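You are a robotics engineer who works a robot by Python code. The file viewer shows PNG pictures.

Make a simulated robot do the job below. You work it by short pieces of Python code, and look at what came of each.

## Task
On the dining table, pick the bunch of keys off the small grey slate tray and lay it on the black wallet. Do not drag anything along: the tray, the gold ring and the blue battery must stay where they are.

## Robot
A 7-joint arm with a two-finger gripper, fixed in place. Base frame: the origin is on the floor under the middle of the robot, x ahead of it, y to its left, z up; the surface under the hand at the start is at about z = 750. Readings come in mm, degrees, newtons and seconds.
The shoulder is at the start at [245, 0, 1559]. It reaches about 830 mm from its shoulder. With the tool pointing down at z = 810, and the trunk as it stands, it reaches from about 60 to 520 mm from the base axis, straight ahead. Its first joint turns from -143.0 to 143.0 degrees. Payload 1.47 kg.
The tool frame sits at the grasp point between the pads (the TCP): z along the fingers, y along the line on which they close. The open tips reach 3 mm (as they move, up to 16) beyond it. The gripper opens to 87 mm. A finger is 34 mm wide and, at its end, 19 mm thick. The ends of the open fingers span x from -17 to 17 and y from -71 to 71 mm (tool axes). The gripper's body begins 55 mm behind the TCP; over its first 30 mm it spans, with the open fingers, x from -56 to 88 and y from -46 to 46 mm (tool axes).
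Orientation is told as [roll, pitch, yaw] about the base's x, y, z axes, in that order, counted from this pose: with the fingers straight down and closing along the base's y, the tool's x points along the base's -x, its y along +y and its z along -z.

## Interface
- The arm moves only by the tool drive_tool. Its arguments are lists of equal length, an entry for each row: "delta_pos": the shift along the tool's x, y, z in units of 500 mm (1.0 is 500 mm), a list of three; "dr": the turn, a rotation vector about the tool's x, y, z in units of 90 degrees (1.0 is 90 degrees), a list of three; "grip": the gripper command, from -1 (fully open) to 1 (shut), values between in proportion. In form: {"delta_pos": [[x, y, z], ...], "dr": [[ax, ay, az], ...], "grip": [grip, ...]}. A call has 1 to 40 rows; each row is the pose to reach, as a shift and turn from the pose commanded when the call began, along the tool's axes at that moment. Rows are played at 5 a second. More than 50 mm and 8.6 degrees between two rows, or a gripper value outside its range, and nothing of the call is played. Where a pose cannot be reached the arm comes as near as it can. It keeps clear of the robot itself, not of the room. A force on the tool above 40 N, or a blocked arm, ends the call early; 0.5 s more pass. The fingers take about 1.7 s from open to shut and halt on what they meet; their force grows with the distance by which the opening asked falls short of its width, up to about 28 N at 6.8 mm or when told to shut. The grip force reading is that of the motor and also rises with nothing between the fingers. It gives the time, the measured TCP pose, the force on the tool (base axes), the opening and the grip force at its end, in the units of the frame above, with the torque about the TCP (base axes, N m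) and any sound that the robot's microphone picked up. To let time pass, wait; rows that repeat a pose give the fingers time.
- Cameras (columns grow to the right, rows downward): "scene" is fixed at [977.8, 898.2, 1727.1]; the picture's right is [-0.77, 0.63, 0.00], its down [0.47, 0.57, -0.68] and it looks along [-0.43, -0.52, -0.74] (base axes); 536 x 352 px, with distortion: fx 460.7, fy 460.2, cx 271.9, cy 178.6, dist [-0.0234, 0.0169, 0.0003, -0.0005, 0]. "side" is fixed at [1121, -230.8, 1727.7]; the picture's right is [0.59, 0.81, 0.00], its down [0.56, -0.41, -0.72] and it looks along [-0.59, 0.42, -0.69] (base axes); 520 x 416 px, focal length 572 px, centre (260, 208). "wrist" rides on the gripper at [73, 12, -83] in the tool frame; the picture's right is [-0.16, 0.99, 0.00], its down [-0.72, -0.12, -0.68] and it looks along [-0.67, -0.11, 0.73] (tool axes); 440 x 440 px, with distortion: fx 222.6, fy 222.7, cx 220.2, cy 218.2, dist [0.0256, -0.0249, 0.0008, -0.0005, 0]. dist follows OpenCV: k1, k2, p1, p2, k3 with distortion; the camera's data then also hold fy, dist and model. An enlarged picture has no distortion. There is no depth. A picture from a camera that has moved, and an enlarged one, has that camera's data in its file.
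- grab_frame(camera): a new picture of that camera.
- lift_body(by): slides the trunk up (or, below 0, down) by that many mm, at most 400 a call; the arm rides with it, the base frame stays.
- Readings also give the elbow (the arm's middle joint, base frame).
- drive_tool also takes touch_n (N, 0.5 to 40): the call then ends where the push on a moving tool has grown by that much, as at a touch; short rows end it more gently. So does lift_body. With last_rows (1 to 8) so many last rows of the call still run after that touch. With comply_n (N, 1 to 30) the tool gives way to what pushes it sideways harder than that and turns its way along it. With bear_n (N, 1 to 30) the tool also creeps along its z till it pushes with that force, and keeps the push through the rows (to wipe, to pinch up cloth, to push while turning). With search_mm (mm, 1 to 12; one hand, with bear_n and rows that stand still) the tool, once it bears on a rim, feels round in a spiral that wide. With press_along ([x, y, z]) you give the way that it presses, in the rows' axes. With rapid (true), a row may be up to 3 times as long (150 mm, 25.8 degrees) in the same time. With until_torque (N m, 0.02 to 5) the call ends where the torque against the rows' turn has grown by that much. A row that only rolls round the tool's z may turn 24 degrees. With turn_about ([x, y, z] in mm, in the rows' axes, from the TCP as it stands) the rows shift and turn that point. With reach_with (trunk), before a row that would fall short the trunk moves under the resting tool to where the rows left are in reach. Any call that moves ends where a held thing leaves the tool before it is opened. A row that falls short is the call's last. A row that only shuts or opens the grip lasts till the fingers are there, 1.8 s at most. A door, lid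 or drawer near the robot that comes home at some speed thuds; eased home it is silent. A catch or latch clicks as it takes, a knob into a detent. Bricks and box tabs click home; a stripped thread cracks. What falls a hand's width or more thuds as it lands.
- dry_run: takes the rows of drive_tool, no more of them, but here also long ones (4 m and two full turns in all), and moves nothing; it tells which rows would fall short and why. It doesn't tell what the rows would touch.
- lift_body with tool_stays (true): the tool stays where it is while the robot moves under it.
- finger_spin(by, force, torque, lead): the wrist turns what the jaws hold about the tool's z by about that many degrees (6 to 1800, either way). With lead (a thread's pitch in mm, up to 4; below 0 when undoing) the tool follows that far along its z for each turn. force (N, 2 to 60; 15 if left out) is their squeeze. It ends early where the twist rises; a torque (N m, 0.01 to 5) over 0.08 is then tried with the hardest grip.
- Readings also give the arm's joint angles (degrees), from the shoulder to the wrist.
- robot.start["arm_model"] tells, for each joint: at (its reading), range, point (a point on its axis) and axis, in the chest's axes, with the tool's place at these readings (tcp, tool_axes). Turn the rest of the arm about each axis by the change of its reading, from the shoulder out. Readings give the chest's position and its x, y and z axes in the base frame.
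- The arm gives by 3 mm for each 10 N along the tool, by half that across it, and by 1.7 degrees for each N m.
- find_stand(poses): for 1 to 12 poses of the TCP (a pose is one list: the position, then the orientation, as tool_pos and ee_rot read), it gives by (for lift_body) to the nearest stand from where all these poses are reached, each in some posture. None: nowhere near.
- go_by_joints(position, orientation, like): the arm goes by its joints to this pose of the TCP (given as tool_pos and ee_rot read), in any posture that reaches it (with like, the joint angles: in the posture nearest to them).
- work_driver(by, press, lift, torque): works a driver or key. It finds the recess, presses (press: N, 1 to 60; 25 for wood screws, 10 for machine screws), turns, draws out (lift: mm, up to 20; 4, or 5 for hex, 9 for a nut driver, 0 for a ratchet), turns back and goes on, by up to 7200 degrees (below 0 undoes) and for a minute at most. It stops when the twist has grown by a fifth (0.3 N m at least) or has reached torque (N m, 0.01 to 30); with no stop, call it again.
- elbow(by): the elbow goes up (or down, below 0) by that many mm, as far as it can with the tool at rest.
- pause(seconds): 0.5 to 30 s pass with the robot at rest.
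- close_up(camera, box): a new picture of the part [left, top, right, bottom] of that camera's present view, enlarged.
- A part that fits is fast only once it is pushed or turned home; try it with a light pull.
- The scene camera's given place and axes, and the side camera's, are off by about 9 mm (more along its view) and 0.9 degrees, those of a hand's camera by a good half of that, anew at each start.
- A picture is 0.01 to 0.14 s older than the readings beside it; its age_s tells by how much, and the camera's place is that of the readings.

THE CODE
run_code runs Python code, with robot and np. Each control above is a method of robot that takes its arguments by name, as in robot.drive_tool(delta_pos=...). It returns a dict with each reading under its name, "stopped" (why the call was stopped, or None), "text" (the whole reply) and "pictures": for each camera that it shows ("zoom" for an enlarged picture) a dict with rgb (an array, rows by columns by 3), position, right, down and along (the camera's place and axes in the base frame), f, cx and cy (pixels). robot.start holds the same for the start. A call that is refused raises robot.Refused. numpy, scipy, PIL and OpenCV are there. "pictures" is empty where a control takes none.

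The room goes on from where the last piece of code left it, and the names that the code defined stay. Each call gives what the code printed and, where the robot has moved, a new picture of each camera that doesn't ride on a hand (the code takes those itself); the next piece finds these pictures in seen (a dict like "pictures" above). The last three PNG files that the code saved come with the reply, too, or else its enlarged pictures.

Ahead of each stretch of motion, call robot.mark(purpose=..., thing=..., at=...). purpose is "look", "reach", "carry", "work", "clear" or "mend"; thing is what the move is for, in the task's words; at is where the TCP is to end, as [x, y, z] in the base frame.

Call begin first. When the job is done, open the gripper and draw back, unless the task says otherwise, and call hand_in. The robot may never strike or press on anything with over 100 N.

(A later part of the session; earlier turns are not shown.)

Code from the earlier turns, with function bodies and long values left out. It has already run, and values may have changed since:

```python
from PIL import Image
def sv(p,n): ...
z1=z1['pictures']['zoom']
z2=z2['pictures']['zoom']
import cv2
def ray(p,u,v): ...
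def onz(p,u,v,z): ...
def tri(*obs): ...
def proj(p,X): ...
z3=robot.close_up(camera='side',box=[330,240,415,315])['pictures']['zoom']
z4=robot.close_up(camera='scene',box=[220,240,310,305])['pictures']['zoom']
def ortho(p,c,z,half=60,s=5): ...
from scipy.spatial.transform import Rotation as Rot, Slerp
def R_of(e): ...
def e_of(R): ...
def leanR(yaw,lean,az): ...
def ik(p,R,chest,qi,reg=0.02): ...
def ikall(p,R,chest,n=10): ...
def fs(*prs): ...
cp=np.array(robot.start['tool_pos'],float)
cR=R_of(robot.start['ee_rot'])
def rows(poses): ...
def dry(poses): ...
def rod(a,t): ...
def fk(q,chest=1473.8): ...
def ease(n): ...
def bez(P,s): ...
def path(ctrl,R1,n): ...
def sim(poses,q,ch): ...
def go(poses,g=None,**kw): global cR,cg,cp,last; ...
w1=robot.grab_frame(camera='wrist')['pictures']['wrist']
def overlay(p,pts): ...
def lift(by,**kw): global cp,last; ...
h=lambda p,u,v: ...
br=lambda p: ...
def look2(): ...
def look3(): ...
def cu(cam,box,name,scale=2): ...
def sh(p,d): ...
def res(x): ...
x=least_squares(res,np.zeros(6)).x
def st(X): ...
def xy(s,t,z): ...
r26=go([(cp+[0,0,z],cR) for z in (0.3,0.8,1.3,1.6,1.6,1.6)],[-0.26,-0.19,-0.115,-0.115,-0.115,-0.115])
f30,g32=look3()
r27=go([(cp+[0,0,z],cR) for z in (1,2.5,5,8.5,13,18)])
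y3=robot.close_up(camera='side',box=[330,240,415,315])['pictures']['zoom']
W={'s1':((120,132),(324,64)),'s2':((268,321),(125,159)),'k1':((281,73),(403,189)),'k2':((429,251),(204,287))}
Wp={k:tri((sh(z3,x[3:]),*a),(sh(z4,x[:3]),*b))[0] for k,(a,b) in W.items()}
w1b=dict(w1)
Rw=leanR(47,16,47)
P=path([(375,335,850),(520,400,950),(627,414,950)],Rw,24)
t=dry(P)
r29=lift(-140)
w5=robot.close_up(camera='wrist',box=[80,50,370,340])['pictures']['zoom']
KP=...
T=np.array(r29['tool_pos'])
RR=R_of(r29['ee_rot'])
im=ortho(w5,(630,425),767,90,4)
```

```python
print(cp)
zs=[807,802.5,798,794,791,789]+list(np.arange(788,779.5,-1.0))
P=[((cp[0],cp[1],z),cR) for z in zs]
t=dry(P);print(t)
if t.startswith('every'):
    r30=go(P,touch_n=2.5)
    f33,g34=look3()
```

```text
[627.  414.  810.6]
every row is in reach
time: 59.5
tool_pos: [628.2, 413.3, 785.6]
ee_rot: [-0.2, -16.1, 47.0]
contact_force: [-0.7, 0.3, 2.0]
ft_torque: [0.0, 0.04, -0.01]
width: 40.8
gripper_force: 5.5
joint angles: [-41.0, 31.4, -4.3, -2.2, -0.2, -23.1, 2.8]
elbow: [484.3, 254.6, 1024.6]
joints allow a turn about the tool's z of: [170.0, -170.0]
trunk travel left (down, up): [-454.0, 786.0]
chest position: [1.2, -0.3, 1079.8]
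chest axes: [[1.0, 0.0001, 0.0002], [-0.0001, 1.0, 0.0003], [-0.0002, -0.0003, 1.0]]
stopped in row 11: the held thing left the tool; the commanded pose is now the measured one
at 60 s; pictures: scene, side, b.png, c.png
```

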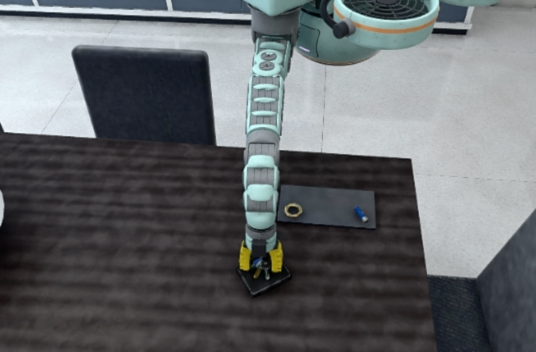

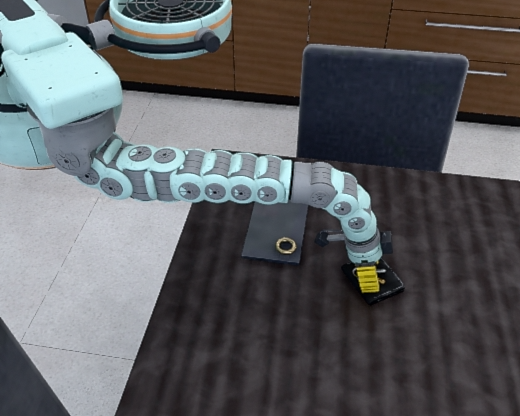

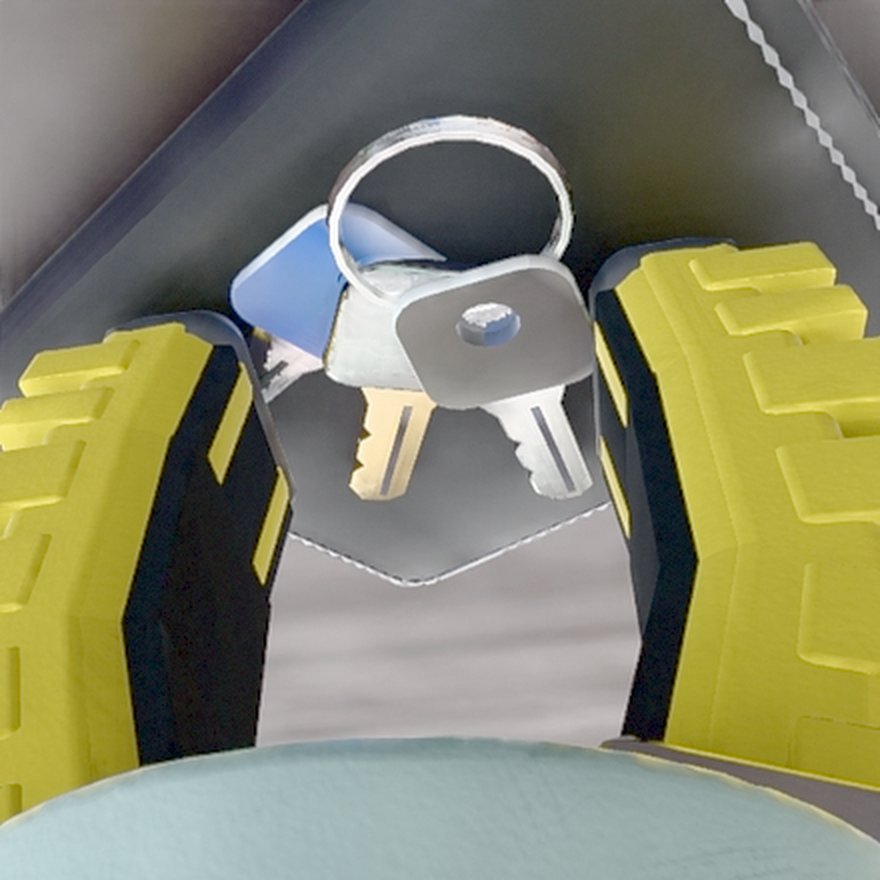

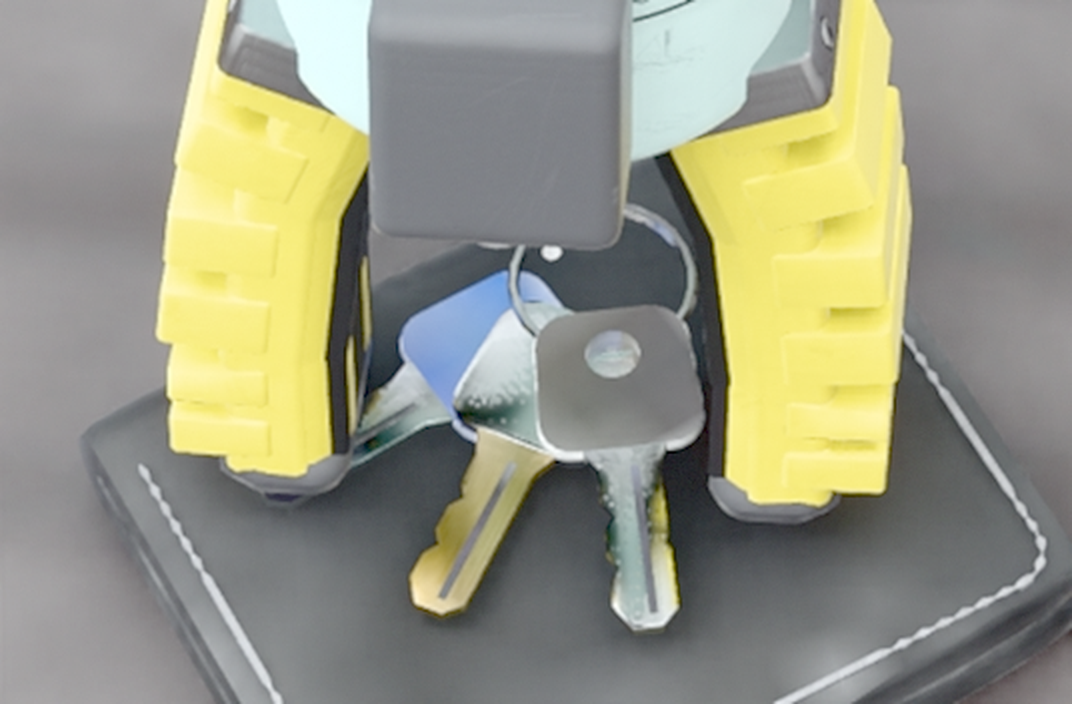

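```python
robot.mark(purpose='clear',thing='bunch of keys',at=[595,378,900])
Re=leanR(47,28,47);sl=Slerp([0,1],Rot.from_matrix([cR,Re]))
ss=[0.04,0.12,0.24,0.38,0.53,0.68,0.82,0.93,1.0]
P=[(bez([cp,cp+[0,0,60],(595,378,900)],s),sl(s*s).as_matrix()) for s in ss]
t=dry(P);print(t)
if t.startswith('every'):
    r31=go(P,[-0.115,-0.25,-0.4,-0.55,-0.7,-0.85,-1,-1,-1])
    e1=robot.close_up(camera='side',box=[230,170,330,270])['pictures']['zoom']
    e2=robot.close_up(camera='scene',box=[270,165,385,245])['pictures']['zoom']
    e3=robot.close_up(camera='side',box=[330,240,415,315])['pictures']['zoom']
    e4=robot.close_up(camera='scene',box=[220,240,310,305])['pictures']['zoom']
    Image.fromarray(np.vstack([np.hstack([z1['rgb'],e1['rgb']]),np.hstack([z3['rgb'],e3['rgb']])])).save('a.png')
    Image.fromarray(np.vstack([np.hstack([z2['rgb'],e2['rgb']]),np.hstack([z4['rgb'],e4['rgb']])])).save('b.png')
```

```text
every row is in reach
time: 62.9
tool_pos: [594.8, 376.9, 900.0]
ee_rot: [0.2, -27.8, 47.1]
contact_force: [0.2, -0.3, -0.2]
ft_torque: [0.0, 0.02, 0.01]
width: 86.9
gripper_force: 0.1
joint angles: [-4.9, 21.6, -35.7, 15.2, -35.4, -36.2, 0.0]
elbow: [431.8, 202.8, 1005.5]
joints allow a turn about the tool's z of: [170.0, -170.0]
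trunk travel left (down, up): [-454.0, 786.0]
chest position: [1.1, -0.8, 1080.0]
chest axes: [[1.0, 0.0, 0.0001], [0.0, 1.0, -0.0003], [-0.0001, 0.0003, 1.0]]
at 63 s; pictures: scene, side, a.png, b.png
```

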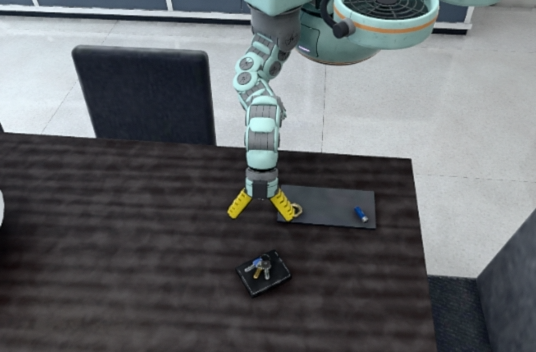

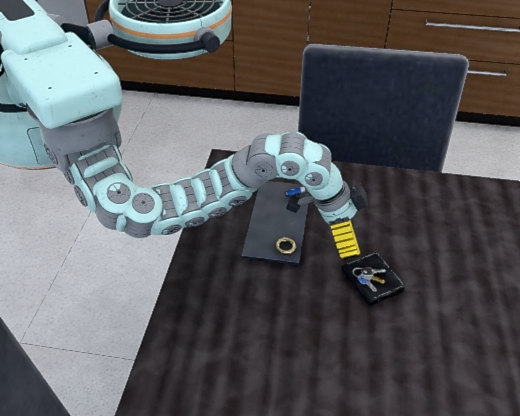

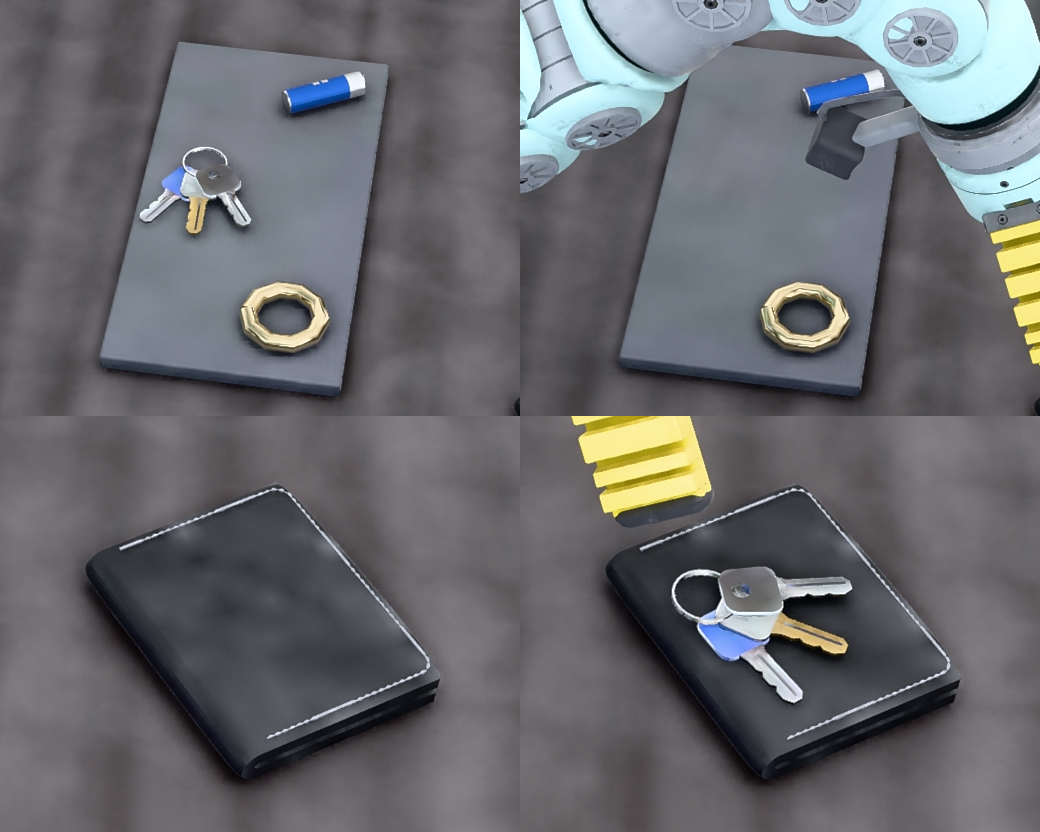

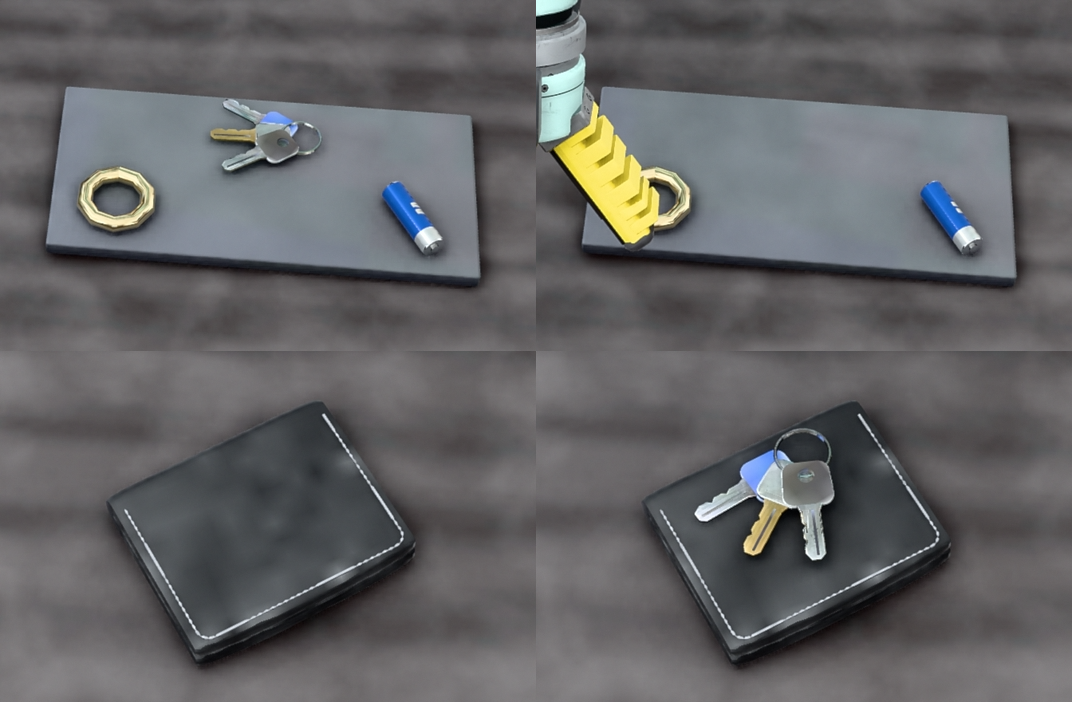

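Request:
hand_in()

```text
Handed in.
```

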